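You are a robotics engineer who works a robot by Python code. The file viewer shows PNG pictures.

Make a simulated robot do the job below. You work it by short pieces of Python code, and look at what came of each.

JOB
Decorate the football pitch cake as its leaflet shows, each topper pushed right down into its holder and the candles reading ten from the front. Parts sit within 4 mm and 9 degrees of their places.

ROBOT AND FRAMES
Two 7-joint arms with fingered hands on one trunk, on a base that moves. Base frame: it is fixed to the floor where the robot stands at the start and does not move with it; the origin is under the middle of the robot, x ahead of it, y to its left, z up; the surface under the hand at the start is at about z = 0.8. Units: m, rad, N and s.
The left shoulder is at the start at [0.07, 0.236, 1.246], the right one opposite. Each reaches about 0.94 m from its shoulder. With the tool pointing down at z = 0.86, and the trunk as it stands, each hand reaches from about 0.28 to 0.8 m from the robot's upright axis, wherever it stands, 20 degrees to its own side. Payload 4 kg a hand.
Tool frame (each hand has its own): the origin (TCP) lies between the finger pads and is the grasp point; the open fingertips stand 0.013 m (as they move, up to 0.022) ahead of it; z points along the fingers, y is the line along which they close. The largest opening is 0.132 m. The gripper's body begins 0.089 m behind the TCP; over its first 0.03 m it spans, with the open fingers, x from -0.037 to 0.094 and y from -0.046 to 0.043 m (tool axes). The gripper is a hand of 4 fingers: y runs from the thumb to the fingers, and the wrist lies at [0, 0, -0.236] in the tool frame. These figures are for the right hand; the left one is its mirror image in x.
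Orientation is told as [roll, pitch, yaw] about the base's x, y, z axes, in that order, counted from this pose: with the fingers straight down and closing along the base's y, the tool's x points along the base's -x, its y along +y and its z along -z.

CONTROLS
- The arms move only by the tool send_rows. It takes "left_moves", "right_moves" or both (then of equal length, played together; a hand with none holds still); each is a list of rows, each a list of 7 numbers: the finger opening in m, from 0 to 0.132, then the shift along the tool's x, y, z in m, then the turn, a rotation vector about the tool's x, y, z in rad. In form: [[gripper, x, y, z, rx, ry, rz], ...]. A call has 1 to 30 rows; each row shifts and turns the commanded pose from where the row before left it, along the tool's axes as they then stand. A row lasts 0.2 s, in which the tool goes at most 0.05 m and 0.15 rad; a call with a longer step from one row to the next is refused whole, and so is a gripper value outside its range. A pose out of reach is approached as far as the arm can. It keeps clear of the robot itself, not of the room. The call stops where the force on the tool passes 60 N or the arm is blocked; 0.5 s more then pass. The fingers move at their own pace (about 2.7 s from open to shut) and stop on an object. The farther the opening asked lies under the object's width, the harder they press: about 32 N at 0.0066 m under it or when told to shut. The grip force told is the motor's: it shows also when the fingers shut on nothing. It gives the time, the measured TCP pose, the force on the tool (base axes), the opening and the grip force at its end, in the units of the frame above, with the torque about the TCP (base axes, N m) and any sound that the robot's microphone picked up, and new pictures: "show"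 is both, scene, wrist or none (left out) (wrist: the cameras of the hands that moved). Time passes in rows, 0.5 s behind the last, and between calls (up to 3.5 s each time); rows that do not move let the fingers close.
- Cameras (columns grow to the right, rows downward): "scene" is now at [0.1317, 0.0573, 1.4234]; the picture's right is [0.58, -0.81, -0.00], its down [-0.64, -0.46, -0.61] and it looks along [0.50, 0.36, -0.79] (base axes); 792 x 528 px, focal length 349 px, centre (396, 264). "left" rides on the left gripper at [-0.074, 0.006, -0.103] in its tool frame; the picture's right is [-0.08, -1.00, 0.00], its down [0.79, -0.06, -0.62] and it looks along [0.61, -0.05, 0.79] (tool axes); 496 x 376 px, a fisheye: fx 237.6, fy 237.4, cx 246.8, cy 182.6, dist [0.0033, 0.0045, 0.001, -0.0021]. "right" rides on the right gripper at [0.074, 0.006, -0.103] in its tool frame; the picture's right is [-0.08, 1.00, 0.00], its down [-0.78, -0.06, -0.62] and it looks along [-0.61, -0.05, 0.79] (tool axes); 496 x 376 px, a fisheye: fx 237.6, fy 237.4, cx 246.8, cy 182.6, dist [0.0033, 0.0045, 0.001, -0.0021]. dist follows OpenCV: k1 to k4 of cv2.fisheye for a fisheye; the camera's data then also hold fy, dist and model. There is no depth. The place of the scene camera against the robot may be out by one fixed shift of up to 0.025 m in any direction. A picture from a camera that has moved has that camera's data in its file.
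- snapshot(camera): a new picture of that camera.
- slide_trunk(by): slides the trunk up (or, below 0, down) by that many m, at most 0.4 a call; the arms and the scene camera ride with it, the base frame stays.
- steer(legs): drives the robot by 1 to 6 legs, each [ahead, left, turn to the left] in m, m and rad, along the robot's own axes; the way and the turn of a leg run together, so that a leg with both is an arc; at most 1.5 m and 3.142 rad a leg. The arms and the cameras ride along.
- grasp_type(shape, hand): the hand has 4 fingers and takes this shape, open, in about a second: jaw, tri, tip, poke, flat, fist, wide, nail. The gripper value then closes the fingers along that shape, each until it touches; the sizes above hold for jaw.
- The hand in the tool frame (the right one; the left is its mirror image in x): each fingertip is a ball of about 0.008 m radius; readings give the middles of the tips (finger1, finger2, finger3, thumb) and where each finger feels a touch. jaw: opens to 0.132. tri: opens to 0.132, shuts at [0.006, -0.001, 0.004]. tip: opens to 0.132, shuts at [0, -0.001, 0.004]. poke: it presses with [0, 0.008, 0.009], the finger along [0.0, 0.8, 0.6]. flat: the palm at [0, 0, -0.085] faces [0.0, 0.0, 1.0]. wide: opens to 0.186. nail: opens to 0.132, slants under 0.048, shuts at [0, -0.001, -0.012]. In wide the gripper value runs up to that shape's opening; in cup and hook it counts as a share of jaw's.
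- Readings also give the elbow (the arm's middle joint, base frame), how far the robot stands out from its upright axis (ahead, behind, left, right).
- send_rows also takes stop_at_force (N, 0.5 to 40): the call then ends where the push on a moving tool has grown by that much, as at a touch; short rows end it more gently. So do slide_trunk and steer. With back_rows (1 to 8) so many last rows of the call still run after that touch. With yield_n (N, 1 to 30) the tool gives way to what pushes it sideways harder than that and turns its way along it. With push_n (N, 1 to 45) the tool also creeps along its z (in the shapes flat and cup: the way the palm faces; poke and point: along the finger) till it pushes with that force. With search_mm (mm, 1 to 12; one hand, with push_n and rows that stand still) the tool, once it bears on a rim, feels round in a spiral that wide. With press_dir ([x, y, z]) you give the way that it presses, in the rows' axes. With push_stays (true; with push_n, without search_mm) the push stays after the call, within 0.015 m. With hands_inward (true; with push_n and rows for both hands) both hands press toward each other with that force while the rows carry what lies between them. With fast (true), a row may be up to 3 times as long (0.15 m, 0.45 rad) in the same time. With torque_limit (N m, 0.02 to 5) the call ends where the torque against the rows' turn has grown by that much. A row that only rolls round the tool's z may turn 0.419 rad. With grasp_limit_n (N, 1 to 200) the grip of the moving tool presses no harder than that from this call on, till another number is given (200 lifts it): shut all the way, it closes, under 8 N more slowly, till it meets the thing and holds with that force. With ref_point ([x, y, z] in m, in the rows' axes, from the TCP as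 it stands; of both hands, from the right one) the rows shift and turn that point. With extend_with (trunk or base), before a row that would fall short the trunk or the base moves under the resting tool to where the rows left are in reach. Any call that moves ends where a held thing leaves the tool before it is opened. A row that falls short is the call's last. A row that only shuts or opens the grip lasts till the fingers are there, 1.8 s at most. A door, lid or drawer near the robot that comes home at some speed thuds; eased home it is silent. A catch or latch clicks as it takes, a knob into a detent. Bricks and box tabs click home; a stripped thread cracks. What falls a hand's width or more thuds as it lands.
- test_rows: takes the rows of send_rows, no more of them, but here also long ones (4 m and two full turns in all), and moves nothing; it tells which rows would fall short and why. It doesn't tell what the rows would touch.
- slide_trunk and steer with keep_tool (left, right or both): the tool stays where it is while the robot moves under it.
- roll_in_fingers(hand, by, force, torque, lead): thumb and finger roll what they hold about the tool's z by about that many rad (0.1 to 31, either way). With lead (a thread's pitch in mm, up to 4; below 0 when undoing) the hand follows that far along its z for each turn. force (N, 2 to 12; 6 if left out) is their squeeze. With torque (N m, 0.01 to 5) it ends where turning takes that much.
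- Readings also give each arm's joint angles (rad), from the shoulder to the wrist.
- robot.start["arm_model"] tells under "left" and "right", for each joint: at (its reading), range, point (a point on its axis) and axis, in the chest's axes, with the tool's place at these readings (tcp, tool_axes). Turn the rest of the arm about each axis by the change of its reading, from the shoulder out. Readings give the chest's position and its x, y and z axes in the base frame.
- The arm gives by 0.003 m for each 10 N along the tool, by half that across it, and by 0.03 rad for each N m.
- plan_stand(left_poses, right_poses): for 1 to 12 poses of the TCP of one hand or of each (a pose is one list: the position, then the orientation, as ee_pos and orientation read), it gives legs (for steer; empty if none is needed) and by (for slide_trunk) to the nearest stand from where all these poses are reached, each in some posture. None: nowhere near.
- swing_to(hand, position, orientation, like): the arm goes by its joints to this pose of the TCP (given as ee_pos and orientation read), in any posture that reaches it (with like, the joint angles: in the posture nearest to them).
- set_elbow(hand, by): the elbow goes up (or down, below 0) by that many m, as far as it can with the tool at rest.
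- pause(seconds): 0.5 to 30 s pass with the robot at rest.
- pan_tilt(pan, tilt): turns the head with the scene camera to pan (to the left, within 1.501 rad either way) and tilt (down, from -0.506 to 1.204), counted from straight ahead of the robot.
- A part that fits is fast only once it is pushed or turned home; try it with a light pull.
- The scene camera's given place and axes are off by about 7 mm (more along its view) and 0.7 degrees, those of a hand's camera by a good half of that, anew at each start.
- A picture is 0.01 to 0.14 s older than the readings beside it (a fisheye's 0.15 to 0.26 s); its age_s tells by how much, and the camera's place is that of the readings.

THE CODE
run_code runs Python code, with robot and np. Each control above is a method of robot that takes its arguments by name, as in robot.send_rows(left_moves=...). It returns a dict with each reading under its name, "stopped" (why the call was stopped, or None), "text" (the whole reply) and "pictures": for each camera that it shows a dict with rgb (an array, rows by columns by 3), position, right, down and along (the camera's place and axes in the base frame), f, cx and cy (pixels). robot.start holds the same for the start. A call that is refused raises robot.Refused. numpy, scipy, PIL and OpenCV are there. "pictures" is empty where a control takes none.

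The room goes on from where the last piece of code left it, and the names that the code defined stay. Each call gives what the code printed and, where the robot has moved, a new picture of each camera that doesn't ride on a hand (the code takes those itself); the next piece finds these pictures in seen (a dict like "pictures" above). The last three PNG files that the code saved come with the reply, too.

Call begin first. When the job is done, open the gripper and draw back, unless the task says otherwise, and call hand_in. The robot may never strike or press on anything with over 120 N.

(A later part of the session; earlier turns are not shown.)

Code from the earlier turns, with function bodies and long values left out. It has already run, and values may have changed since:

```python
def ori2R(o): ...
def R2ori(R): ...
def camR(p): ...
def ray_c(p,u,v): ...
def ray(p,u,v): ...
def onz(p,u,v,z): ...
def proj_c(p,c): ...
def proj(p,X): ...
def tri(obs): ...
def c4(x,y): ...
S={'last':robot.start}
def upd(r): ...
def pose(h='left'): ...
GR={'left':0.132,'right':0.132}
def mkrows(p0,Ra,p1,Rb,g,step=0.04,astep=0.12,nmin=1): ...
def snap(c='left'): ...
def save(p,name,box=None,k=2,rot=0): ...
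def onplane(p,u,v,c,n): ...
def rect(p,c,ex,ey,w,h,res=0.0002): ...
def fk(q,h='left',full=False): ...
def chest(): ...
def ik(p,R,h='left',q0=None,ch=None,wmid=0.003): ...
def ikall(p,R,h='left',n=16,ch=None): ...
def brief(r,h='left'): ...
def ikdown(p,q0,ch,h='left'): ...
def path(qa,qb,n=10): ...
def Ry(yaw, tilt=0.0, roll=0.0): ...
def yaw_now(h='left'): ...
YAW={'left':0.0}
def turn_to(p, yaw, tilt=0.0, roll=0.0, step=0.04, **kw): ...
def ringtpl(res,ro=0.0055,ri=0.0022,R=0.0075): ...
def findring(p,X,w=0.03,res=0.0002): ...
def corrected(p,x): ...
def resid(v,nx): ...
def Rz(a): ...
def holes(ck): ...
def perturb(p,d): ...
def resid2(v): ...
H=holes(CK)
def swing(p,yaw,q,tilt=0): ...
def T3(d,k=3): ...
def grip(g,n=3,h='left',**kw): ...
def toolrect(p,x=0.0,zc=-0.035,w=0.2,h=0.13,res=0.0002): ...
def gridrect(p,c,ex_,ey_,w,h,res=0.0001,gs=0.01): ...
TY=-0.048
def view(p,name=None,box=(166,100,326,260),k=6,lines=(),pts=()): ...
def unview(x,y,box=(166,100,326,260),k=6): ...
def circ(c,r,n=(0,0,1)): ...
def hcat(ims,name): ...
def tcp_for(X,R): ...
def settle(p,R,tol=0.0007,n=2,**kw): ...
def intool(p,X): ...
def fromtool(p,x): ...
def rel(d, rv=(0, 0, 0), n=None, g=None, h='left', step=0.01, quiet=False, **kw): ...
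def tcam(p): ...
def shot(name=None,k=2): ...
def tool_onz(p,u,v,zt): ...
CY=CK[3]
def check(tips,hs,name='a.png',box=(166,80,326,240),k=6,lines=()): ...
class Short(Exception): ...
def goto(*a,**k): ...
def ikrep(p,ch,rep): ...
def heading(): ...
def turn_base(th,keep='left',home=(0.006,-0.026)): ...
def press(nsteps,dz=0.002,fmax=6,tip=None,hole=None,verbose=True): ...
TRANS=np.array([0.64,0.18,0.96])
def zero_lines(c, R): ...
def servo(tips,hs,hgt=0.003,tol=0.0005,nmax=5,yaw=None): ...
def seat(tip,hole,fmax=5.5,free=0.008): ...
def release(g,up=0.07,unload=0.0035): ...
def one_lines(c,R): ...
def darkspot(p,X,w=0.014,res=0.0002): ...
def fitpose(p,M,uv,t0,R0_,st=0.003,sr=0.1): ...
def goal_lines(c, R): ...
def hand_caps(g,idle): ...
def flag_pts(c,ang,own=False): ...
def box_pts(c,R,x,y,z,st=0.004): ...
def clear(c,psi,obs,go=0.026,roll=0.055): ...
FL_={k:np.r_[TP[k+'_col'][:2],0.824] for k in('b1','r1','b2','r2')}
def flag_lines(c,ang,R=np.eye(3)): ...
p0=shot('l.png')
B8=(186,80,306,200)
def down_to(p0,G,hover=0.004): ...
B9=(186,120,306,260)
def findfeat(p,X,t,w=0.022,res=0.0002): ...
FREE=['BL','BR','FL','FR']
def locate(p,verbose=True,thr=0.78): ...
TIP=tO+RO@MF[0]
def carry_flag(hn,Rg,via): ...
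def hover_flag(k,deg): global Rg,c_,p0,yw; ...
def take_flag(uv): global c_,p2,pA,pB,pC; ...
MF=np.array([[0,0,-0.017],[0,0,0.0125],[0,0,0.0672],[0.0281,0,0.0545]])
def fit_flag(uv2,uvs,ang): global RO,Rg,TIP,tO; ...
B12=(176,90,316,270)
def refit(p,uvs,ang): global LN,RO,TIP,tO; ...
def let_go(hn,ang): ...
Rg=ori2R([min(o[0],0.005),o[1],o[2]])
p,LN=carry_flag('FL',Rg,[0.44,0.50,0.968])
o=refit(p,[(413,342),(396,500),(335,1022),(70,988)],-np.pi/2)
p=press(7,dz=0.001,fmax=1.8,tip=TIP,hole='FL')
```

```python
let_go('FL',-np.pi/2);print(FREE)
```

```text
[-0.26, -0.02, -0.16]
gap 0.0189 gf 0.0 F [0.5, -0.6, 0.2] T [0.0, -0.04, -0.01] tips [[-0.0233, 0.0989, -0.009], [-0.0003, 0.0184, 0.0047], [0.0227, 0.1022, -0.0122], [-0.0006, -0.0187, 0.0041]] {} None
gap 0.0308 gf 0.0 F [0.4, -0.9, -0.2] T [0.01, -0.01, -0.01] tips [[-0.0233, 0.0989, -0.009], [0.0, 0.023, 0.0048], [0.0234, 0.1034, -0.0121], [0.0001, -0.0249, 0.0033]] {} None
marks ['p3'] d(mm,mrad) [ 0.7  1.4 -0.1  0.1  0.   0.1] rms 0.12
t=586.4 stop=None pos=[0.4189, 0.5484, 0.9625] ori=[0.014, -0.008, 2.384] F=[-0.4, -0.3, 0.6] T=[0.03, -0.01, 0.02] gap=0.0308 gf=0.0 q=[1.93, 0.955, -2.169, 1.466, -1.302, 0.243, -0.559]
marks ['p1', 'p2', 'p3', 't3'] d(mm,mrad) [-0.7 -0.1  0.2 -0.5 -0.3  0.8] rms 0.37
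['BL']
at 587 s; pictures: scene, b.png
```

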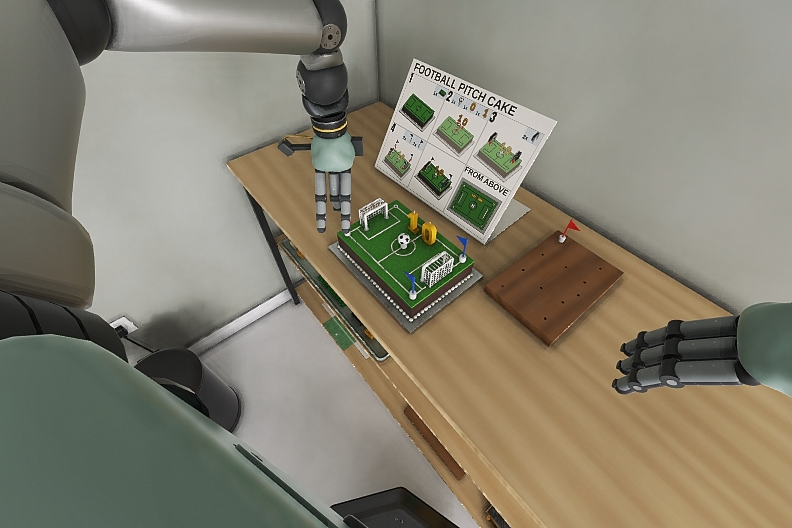

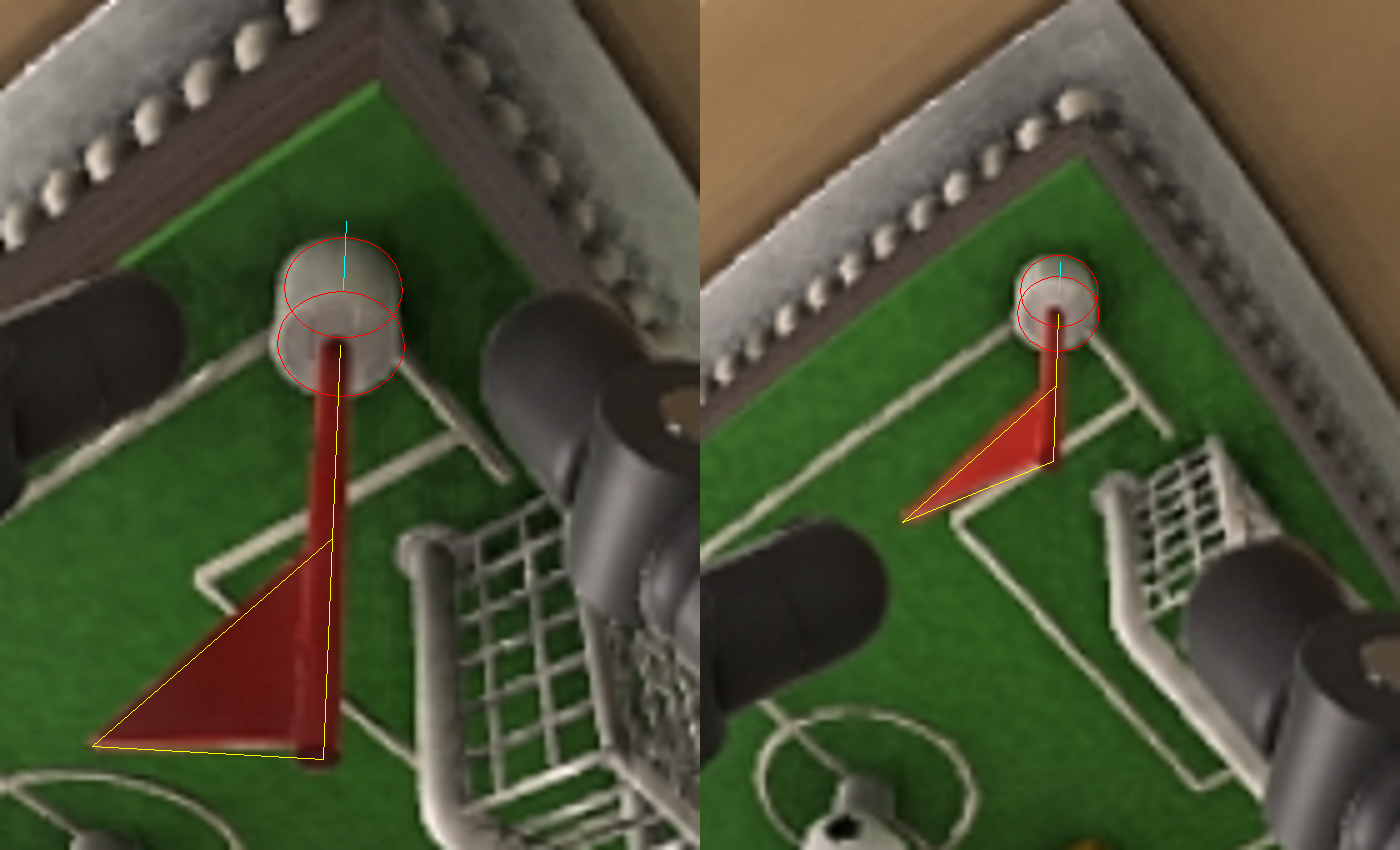

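```python
print(YAW,GR,heading(),FL_,TRANS)
rel([0,0,0.02],step=0.01)
turn_base(0.15)
turn_to(TRANS+[0,0,0.02] if isinstance(TRANS,np.ndarray) else np.array(TRANS)+[0,0,0.02],np.radians(38),0,0,step=0.03)
```

```text
{'left': np.float64(2.403)} {'left': 0.031, 'right': 0.132} [0.0092, -0.0268, 0.286] {'b1': array([0.5882, 0.2307, 0.824 ]), 'r1': array([0.6581, 0.2271, 0.824 ]), 'b2': array([0.728, 0.224, 0.824]), 'r2': array([0.7977, 0.2203, 0.824 ])} [0.64 0.18 0.96]
t=588.0 stop=None pos=[0.4189, 0.5492, 0.983] ori=[0.014, -0.008, 2.384] F=[0.3, 0.3, 0.6] T=[-0.01, -0.01, 0.01] gap=0.0308 gf=0.0 q=[1.963, 0.956, -2.159, 1.466, -1.346, 0.257, -0.567]
t=590.1 stop=None pos=[0.4186, 0.5493, 0.9835] ori=[0.019, 0.001, 2.383] F=[0.2, -0.7, 0.3] T=[-0.03, 0.03, 0.02] gap=0.0308 gf=0.0 q=[2.04, 1.206, -2.168, 1.562, -1.426, 0.178, -0.586]
[0.0098, -0.0285, 0.143]
t=595.2 stop=None pos=[0.6411, 0.1812, 0.9833] ori=[-0.003, 0.002, 0.662] F=[-0.4, -1.2, -0.3] T=[-0.01, 0.02, 0.03] gap=0.0309 gf=0.1 q=[1.855, 0.159, -2.161, 1.11, -1.192, 0.487, -1.662]
at 595 s; pictures: scene
```

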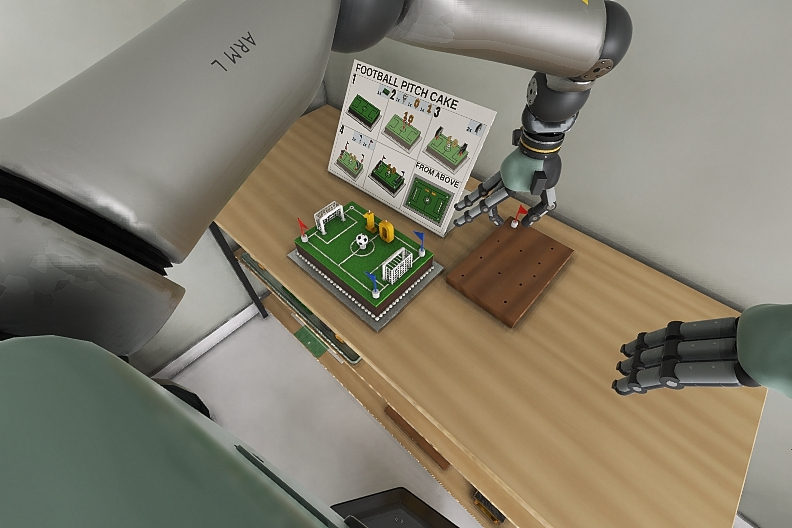

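```python
turn_base(-0.5)
ROLL=0
hover_flag('r2',38)
s=shot('scene.png') if False else None
```

```text
t=600.8 stop=None pos=[0.6405, 0.1828, 0.982] ori=[-0.001, 0.008, 0.664] F=[0.1, -0.8, -0.8] T=[0.01, 0.0, 0.01] gap=0.0309 gf=0.1 q=[2.217, 1.253, -2.346, 1.766, -1.379, 0.161, -1.525]
[0.0036, -0.0221, -0.499]
t=603.2 stop=None pos=[0.7962, 0.2178, 0.9521] ori=[-0.004, -0.004, 0.618] F=[0.9, -0.1, -0.4] T=[0.03, -0.03, 0.01] gap=0.0309 gf=0.0 q=[1.841, 0.876, -2.323, 0.88, -1.237, 0.469, -2.007]
t=604.4 stop=None pos=[0.7979, 0.2211, 0.9149] ori=[-0.001, 0.001, 0.62] F=[-0.5, -0.2, 0.5] T=[0.0, -0.01, 0.0] gap=0.0309 gf=0.0 q=[1.749, 0.857, -2.316, 0.827, -1.173, 0.49, -2.002]
at 605 s; pictures: scene, l.png, a.png
```

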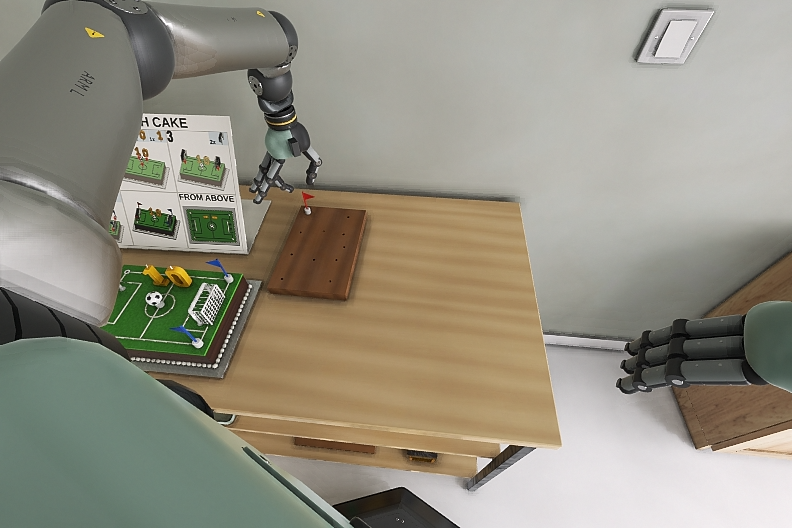

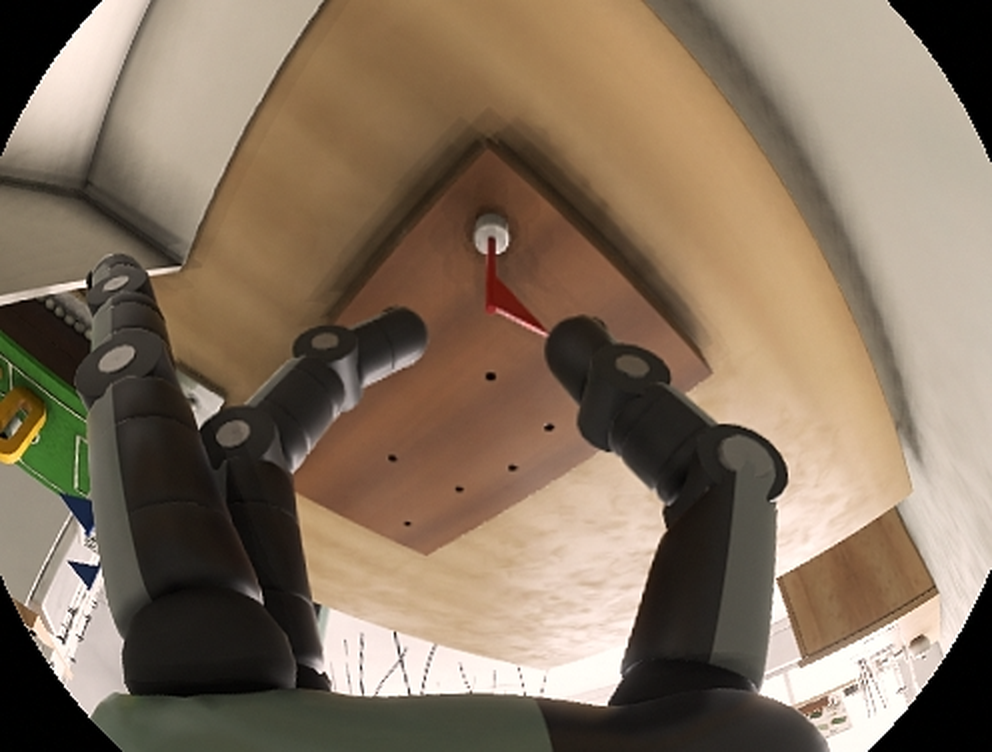

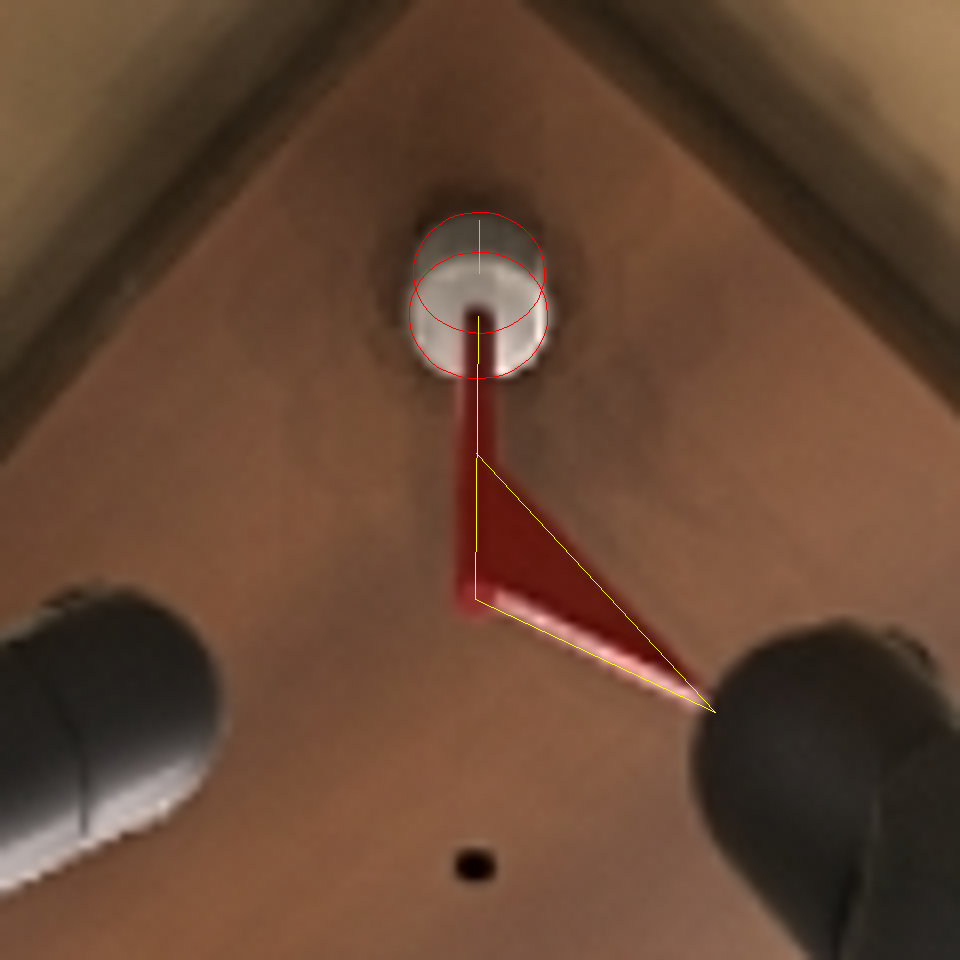

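```python
print(MF)
c_=np.r_[onz(p0,*unview(479,316,B8,8),0.8365)[:2],0.824];G=c_+[0,0,0.012]
print('pennant tip in tool',p0['tR'].T@(Rz(-np.pi/2+TY)@MF[-1]))
r=down_to(p0,G,hover=0.003);p1=shot('l.png');view(p1,'a.png',box=B9,k=8,lines=flag_lines(c_,-np.pi/2+TY))
```

```text
[[ 0.      0.     -0.017 ]
 [ 0.      0.      0.0125]
 [ 0.      0.      0.0672]
 [ 0.0281  0.      0.0545]]
pennant tip in tool [ 0.0174 -0.0221 -0.0545]
[-0.0003 -0.0012 -0.0751]
t=610.3 stop=None pos=[0.798, 0.2199, 0.8429] ori=[-0.001, 0.001, 0.62] F=[0.5, 0.4, 0.4] T=[0.01, -0.04, -0.03] gap=0.0309 gf=0.1 q=[1.525, 0.806, -2.215, 0.686, -1.072, 0.483, -2.011]
at 611 s; pictures: scene, l.png, a.png
```

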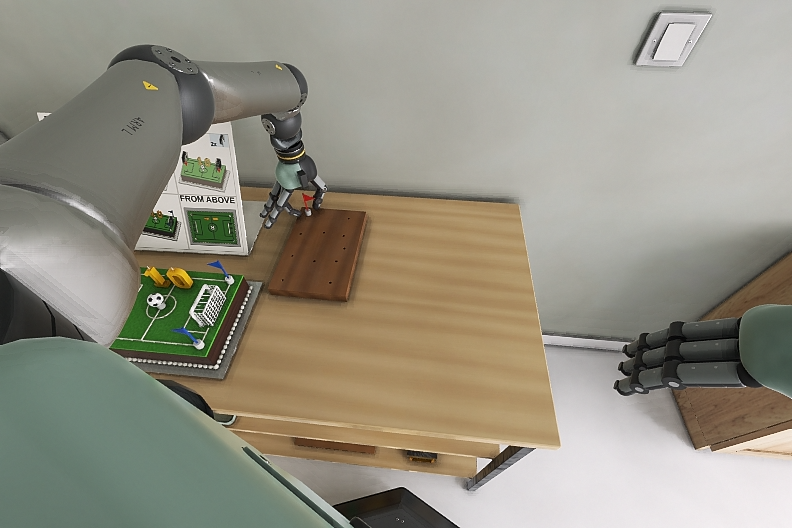

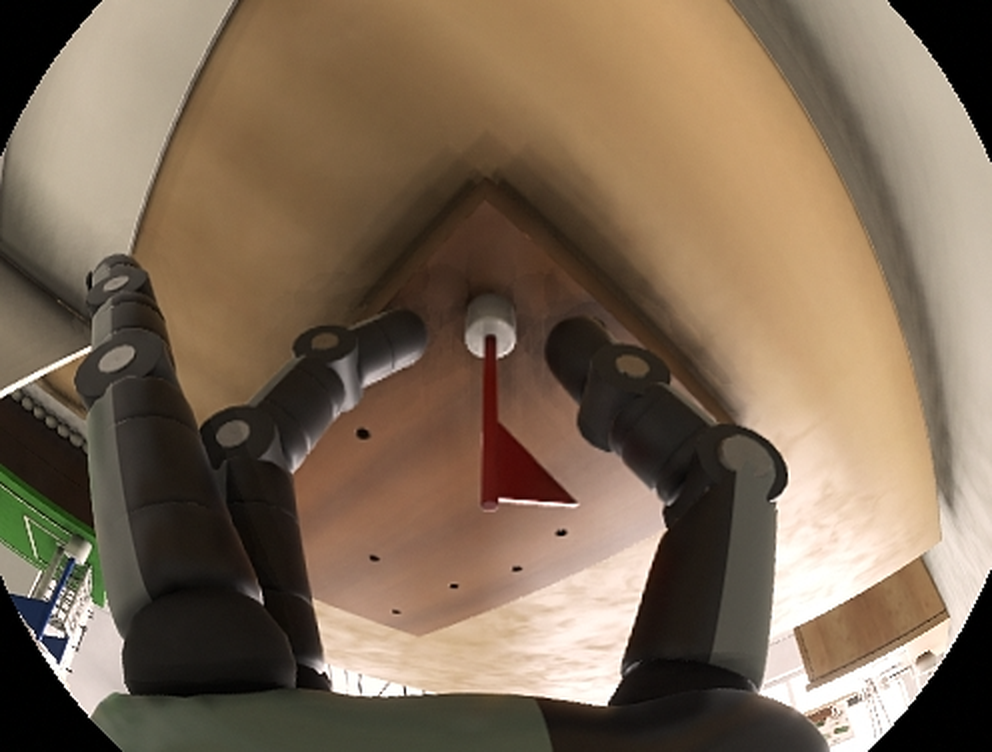

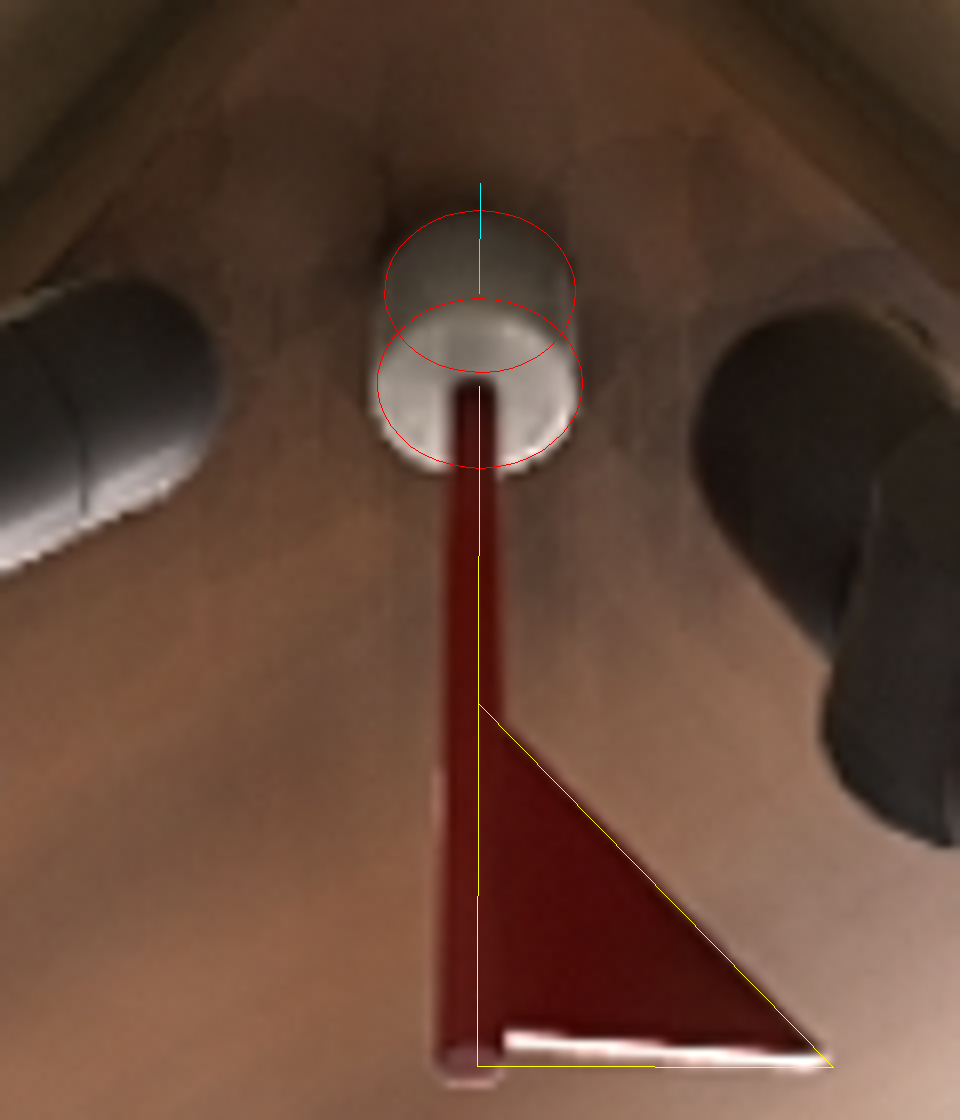

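```python
take_flag((475,389))
```

```text
[ 0.0007 -0.0003 -0.0033]
t=612.2 stop=None pos=[0.7998, 0.2211, 0.8401] ori=[-0.001, 0.001, 0.62] F=[0.1, 0.0, -0.6] T=[0.0, 0.02, -0.03] gap=0.0309 gf=0.0 q=[1.511, 0.791, -2.22, 0.66, -1.065, 0.499, -2.012]
[-0.28, 0.08, -0.06]
gap 0.0124 gf 7.6 F [-0.5, 0.0, -0.2] T [0.02, -0.01, -0.01] tips [[-0.0234, 0.0822, 0.0023], [-0.0003, 0.0129, 0.0045], [0.0228, 0.082, 0.0024], [-0.0001, -0.0136, 0.0034]] {'left_touch': [None, [0.0007, 0.0068, 0.0041], None, [0.0016, -0.0065, 0.0032]]} None
[0.0, -0.18, -0.12]
t=617.5 stop=None pos=[0.7994, 0.2199, 0.8524] ori=[-0.001, 0.001, 0.62] F=[0.3, -0.6, -0.6] T=[0.01, 0.0, 0.03] gap=0.0124 gf=8.7 q=[1.545, 0.806, -2.22, 0.688, -1.089, 0.485, -2.018]
    left_touch : [None, [0.0006, 0.0069, 0.0042], None, [0.0015, -0.0056, 0.0031]]
t=619.8 stop=None pos=[0.8001, 0.2207, 0.8708] ori=[-0.001, 0.001, 0.62] F=[0.3, 0.3, -0.9] T=[-0.01, -0.03, -0.01] gap=0.0124 gf=8.0 q=[1.59, 0.826, -2.22, 0.723, -1.124, 0.471, -2.025]
    left_touch : [None, [0.0005, 0.007, 0.0044], None, [0.0012, -0.0066, 0.0029]]
at 620 s; pictures: scene, a.png
```

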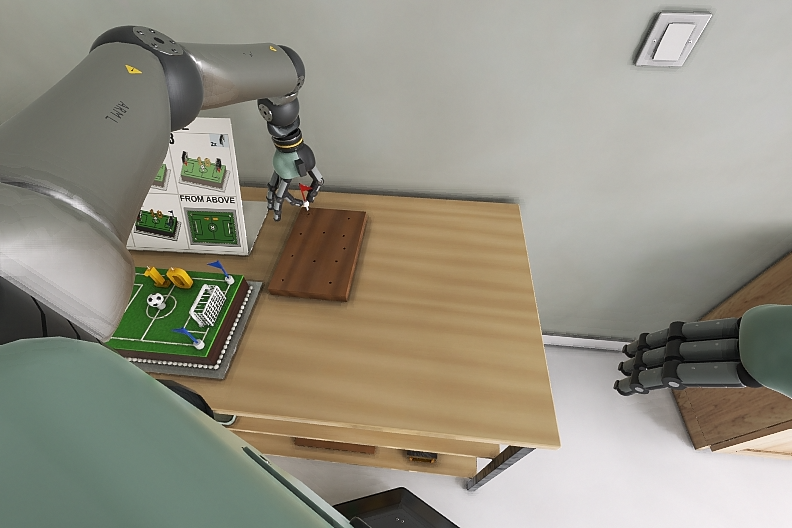

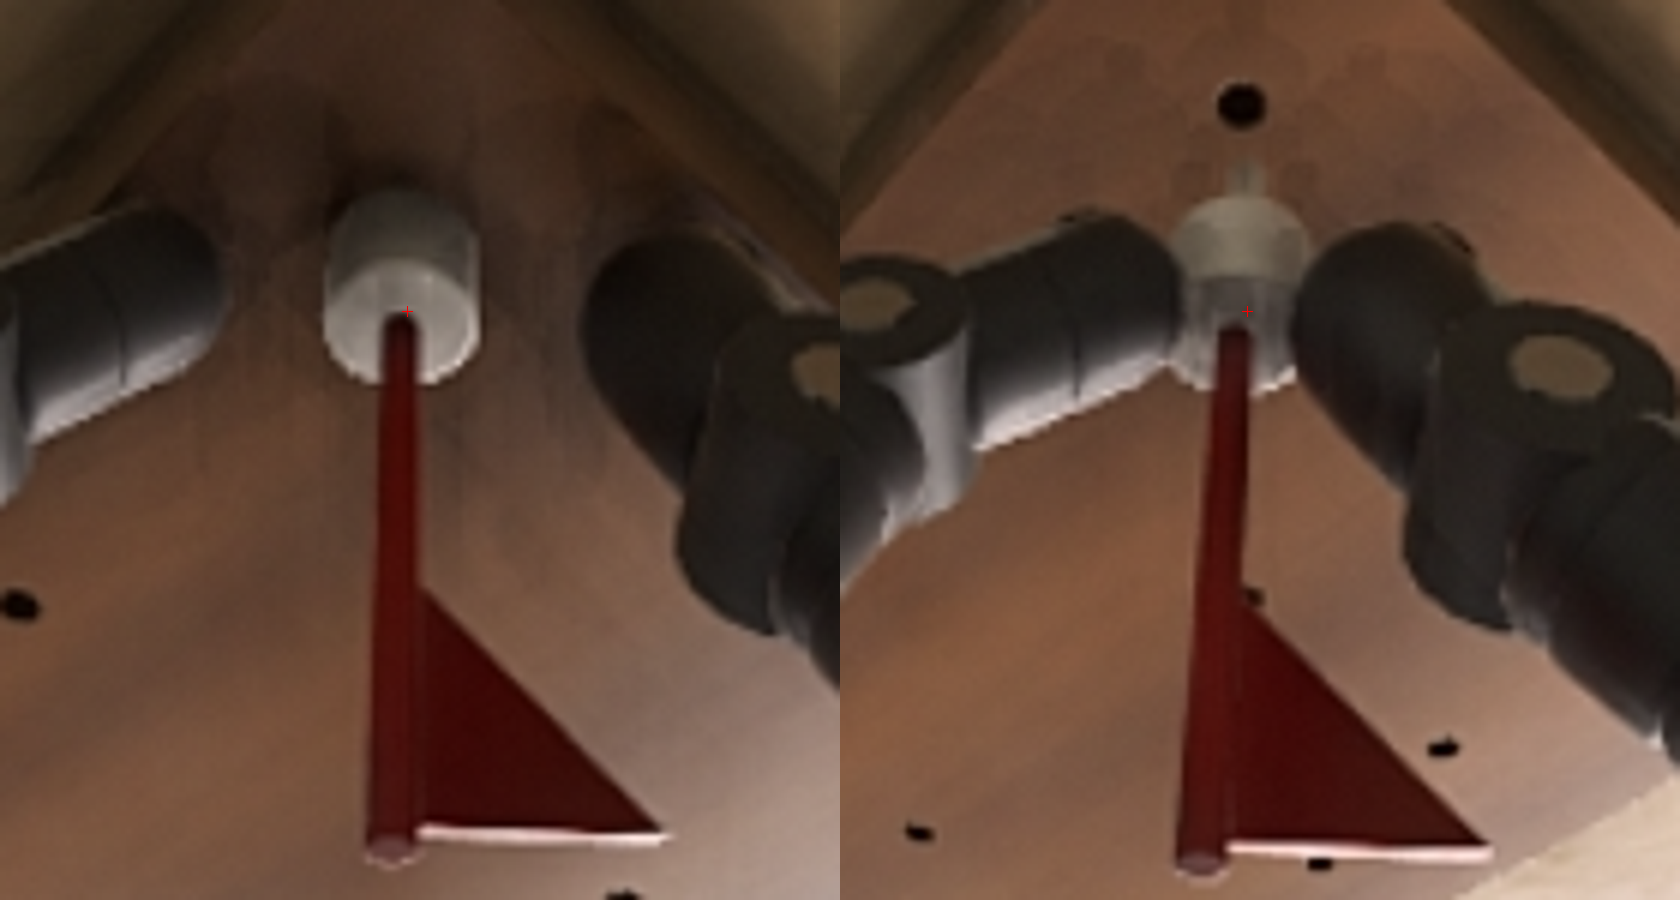

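```python
fit_flag((402,321),[(407,166),(396,334),(363,860),(657,853)],-np.pi/2)
o=R2ori(Rg);Rg=ori2R([min(o[0],0.005),o[1],o[2]]);print(R2ori(Rg))
rel([0,0,0.075],step=0.012)
turn_to(TRANS+[0,0,0.02],YAW['left'],0,0,step=0.025)
turn_base(0.15)
t=H['BL']-Rg@TIP;print(t)
p=shot('l.png')
```

```text
[ 0.0004 -0.0003  0.0161]
fit d [ 0.0009  0.0001 -0.0004  0.0235 -0.0024 -0.0355] rms px 0.21420097001197652
[ 0.0014 -0.0002  0.0158] [ 0.0013 -0.0005  0.0328]
[0.0221 0.004  0.5956]
[0.005  0.004  0.5956]
t=622.2 stop=None pos=[0.7993, 0.2206, 0.9457] ori=[-0.003, 0.001, 0.62] F=[0.1, 0.0, 0.6] T=[0.01, 0.01, -0.01] gap=0.012 gf=8.1 q=[1.772, 0.869, -2.232, 0.81, -1.276, 0.44, -2.065]
    left_touch : [None, [0.0011, 0.0074, 0.0035], None, [0.0005, -0.0063, 0.0031]]
t=624.1 stop=None pos=[0.6387, 0.1819, 0.9802] ori=[0.0, -0.002, 0.61] F=[-0.1, -0.1, -0.6] T=[-0.01, -0.02, 0.02] gap=0.012 gf=8.3 q=[2.065, 1.288, -2.147, 1.768, -1.447, 0.106, -1.587]
    left_touch : [None, [0.0009, 0.0076, 0.0045], None, [0.0008, -0.0062, 0.0026]]
t=629.7 stop=None pos=[0.6383, 0.1827, 0.9807] ori=[0.004, 0.002, 0.619] F=[-0.4, 0.7, 0.3] T=[-0.01, 0.0, 0.02] gap=0.012 gf=8.6 q=[1.796, 0.157, -2.042, 1.044, -1.306, 0.407, -1.792]
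    left_touch : [None, [0.0001, 0.0064, 0.004], None, [0.0009, -0.0057, 0.003]]
[0.0081, -0.0269, 0.159]
[0.5653 0.5465 0.8892]
at 630 s; pictures: scene, l.png
```

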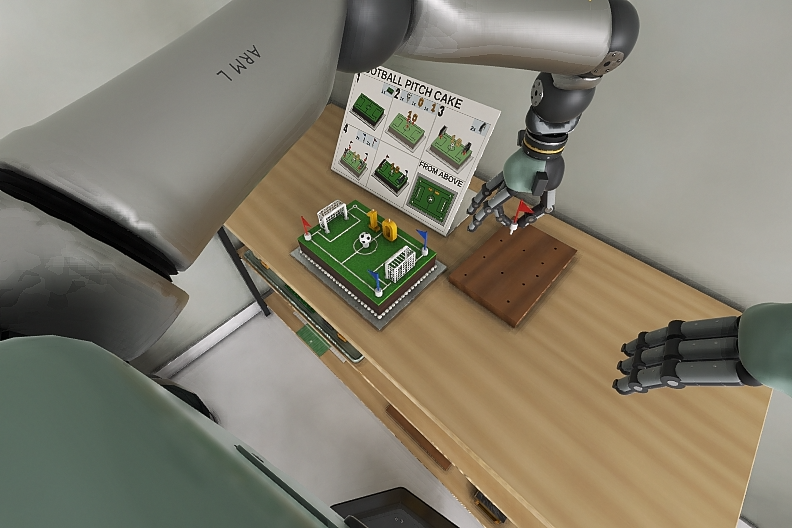

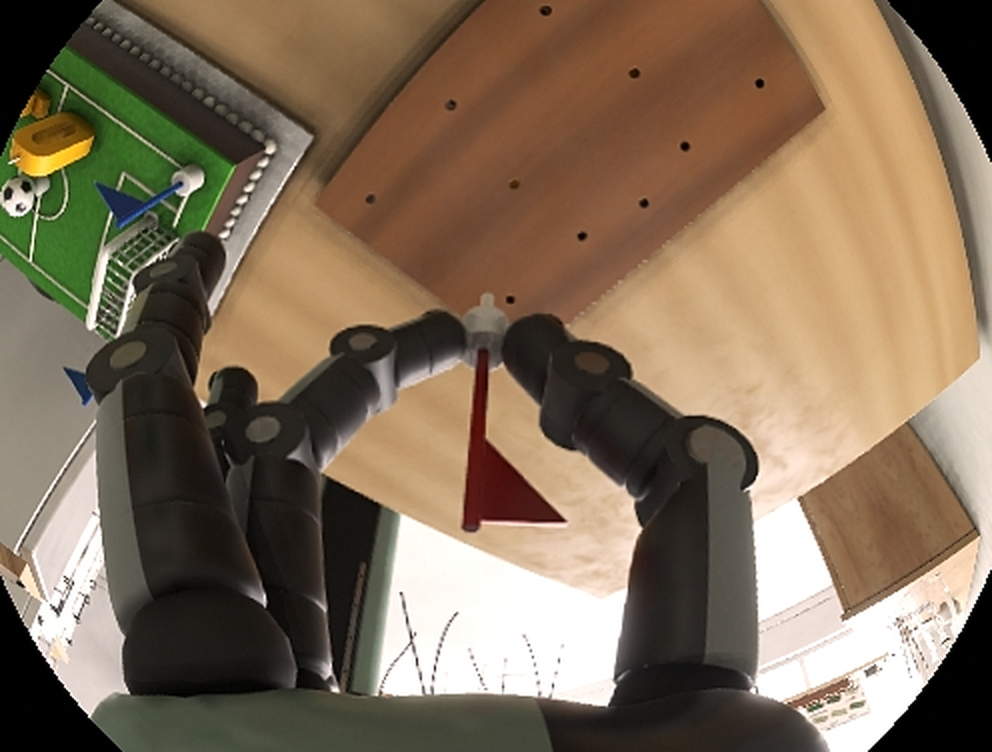

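```python
p,LN=carry_flag('BL',Rg,np.array([0.565,0.20,0.98]))
```

```text
t=631.4 stop=None pos=[0.5651, 0.2005, 0.98] ori=[0.003, 0.006, 0.596] F=[-0.3, 1.2, -0.1] T=[-0.05, -0.01, -0.02] gap=0.012 gf=7.7 q=[1.864, 0.387, -2.007, 1.496, -1.272, 0.295, -1.607]
    left_touch : [None, [0.002, 0.0067, 0.0041], None, [0.0018, -0.006, 0.0027]]
t=634.5 stop=None pos=[0.5654, 0.5478, 0.9819] ori=[0.01, -0.003, 0.596] F=[0.3, 0.2, 0.0] T=[0.01, 0.01, -0.02] gap=0.012 gf=8.4 q=[1.874, 0.656, -2.353, 0.901, -1.239, 0.539, -2.461]
    left_touch : [None, [0.0011, 0.0076, 0.0042], None, [0.0009, -0.0057, 0.003]]
t=635.6 stop=None pos=[0.5654, 0.5464, 0.9428] ori=[0.001, 0.009, 0.595] F=[0.0, -0.5, 0.4] T=[-0.01, -0.01, 0.0] gap=0.012 gf=8.0 q=[1.796, 0.656, -2.339, 0.876, -1.178, 0.534, -2.445]
    left_touch : [None, [0.0003, 0.0063, 0.004], None, [0.0012, -0.0055, 0.0033]]
t=638.7 stop=None pos=[0.564, 0.5474, 0.9039] ori=[0.001, 0.001, 0.596] F=[-0.2, 0.6, 0.8] T=[0.0, 0.04, 0.02] gap=0.012 gf=8.1 q=[1.66, 0.661, -2.206, 0.806, -1.176, 0.442, -2.491]
    left_touch : [None, [0.001, 0.0075, 0.0042], None, [0.0012, -0.0066, 0.0017]]
marks ['BL', 'h2'] d(mm,mrad) [-1.2 -1.1  0.2 -0.1  0.1 -0.1] rms 0.05
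BL hole - tip (mm) [  1.78  -0.99 -13.13]
ori [0.0008 0.0022 0.5938]
at 639 s; pictures: scene, l.png, a.png
```

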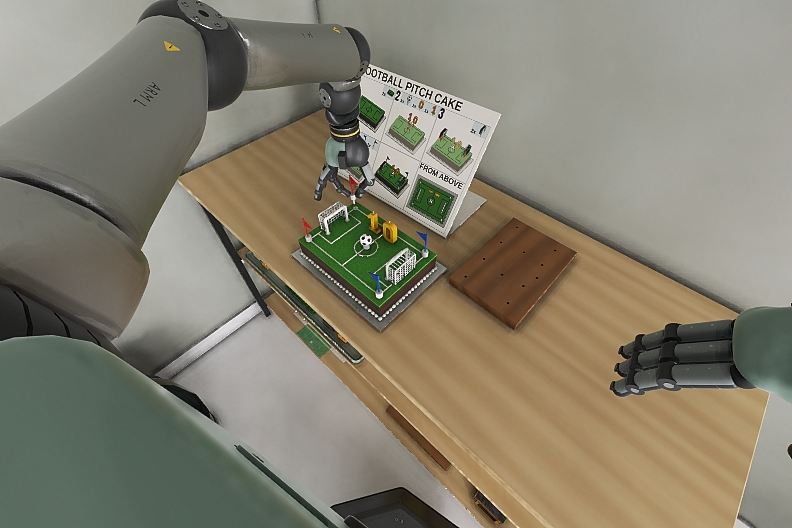

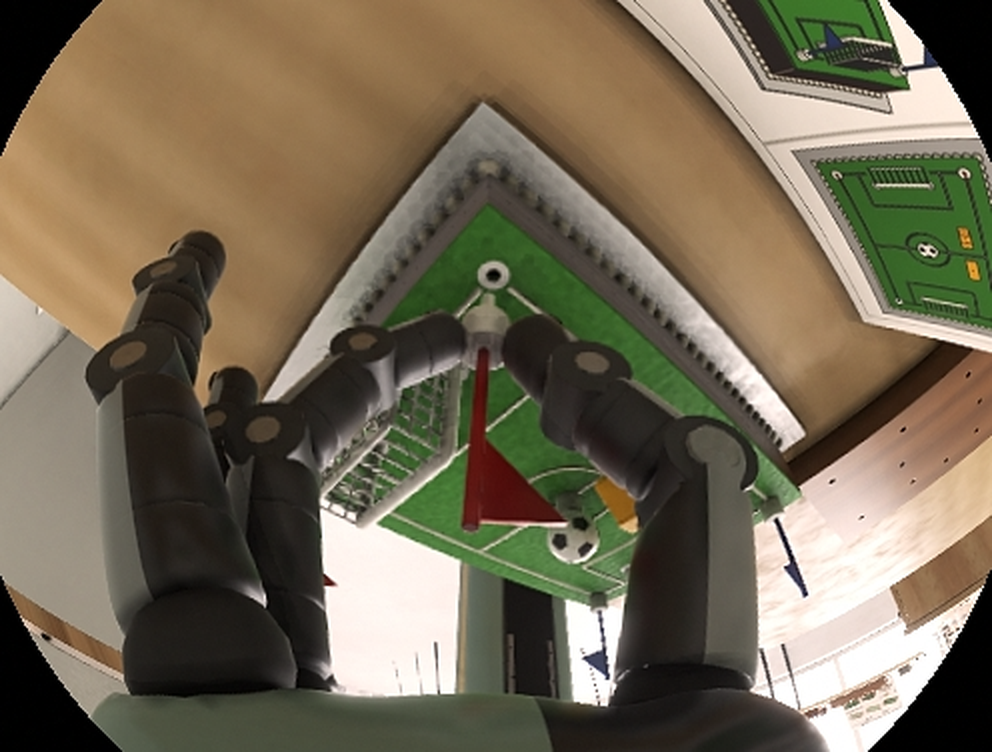

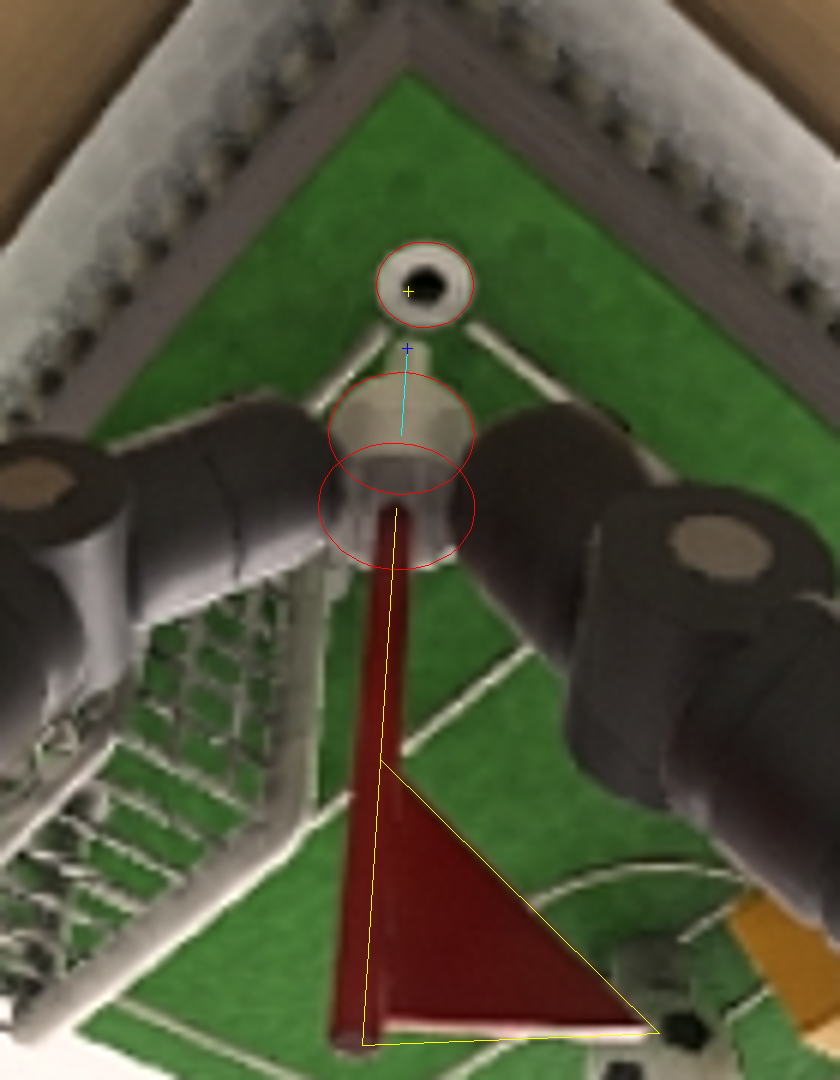

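```python
o=refit(p,[(409,348),(395,512),(356,1040),(655,1031)],-np.pi/2)
p=servo([TIP],['BL'],hgt=0.007,yaw=o[2])
p,D=check([TIP],['BL'],name='b.png',box=(176,90,316,270),k=6,lines=LN)
```

```text
fit d [ 0.     -0.      0.      0.007   0.001  -0.0122] rms px 0.050142877872440705
[ 0.0014 -0.0002  0.0158] [ 0.0013 -0.0007  0.0328] [0.029  0.0033 0.5834]
servo [ 1.72 -0.83 -6.12] -0.0103
servo [ 0.44  0.47 -0.13] -0.0019
servo [-0.69 -0.26 -0.37] -0.0018
servo [ 0.69 -0.38 -0.06] 0.0066
servo [-0.4  -0.05 -0.12] -0.0016
marks ['BL', 'h2'] d(mm,mrad) [ 0.   0.3 -0.7  0.8 -1.1 -0.4] rms 0.51
BL hole - tip (mm) [-0.42 -0.04 -7.07]
ori [0.0011 0.0051 0.585 ]
at 646 s; pictures: scene, l.png, b.png
```

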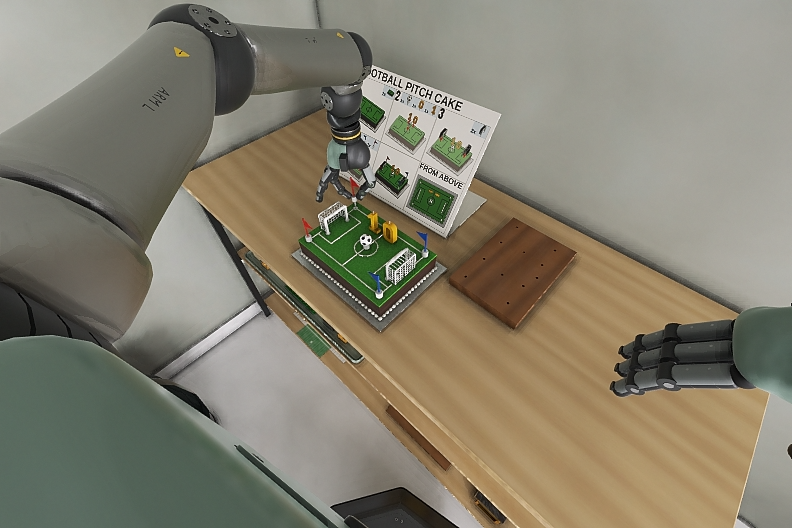

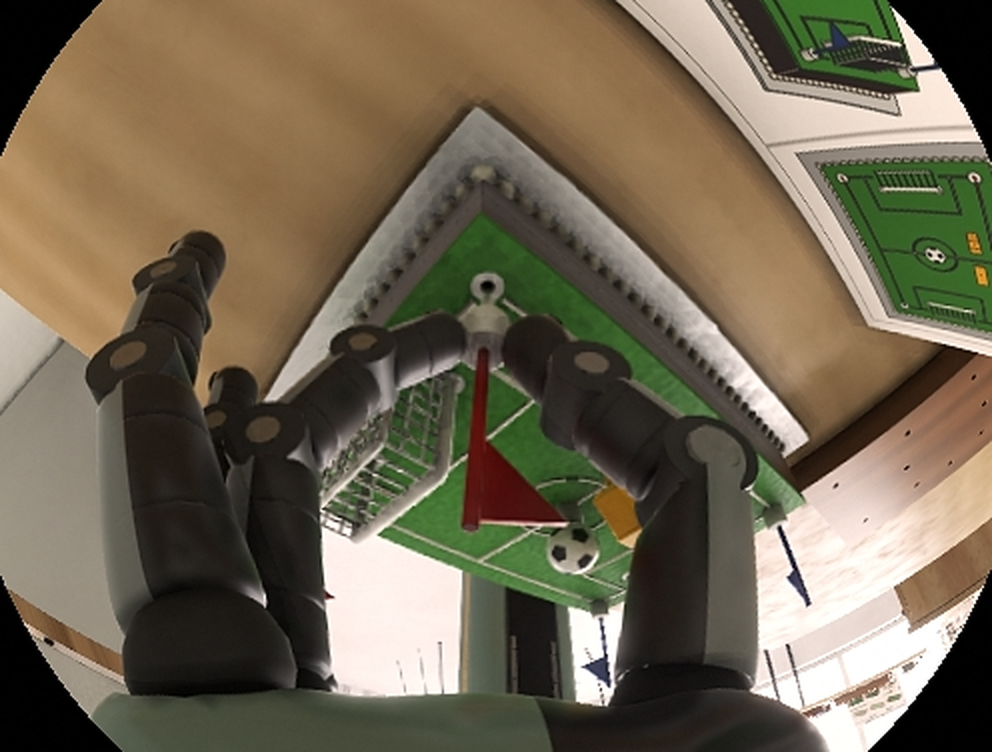

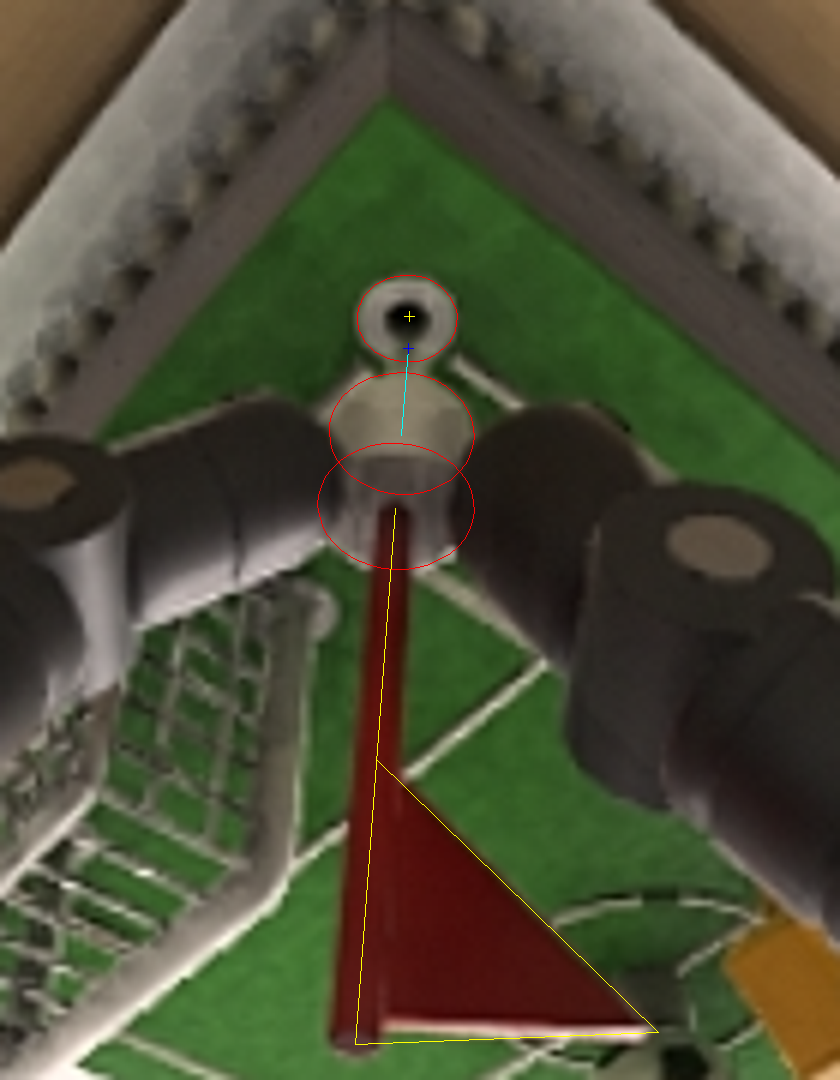

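```python
r=rel([-0.0002,0,-0.013],step=0.0015,stop_at_force=2)
p,D=check([TIP],['BL'],name='b.png',box=(176,90,316,270),k=6,lines=LN);print(S['last']['left_mean force'])
```

```text
t=647.8 stop=None pos=[0.5666, 0.5463, 0.8836] ori=[0.004, 0.006, 0.588] F=[-0.6, -0.1, 0.2] T=[-0.02, 0.01, 0.0] gap=0.0121 gf=7.6 q=[1.614, 0.635, -2.213, 0.757, -1.143, 0.461, -2.499]
    left_touch : [None, [0.0008, 0.0072, 0.0043], None, [0.0011, -0.0069, 0.0031]]
marks ['p1', 'h2'] d(mm,mrad) [ 1.4  1.  -0.9  0.7 -0.9  0.4] rms 0.39
BL hole - tip (mm) [-1.26 -0.37  5.2 ]
ori [0.0008 0.0063 0.5854]
[0.0, 0.32, 0.11]
at 648 s; pictures: scene, l.png, b.png
```

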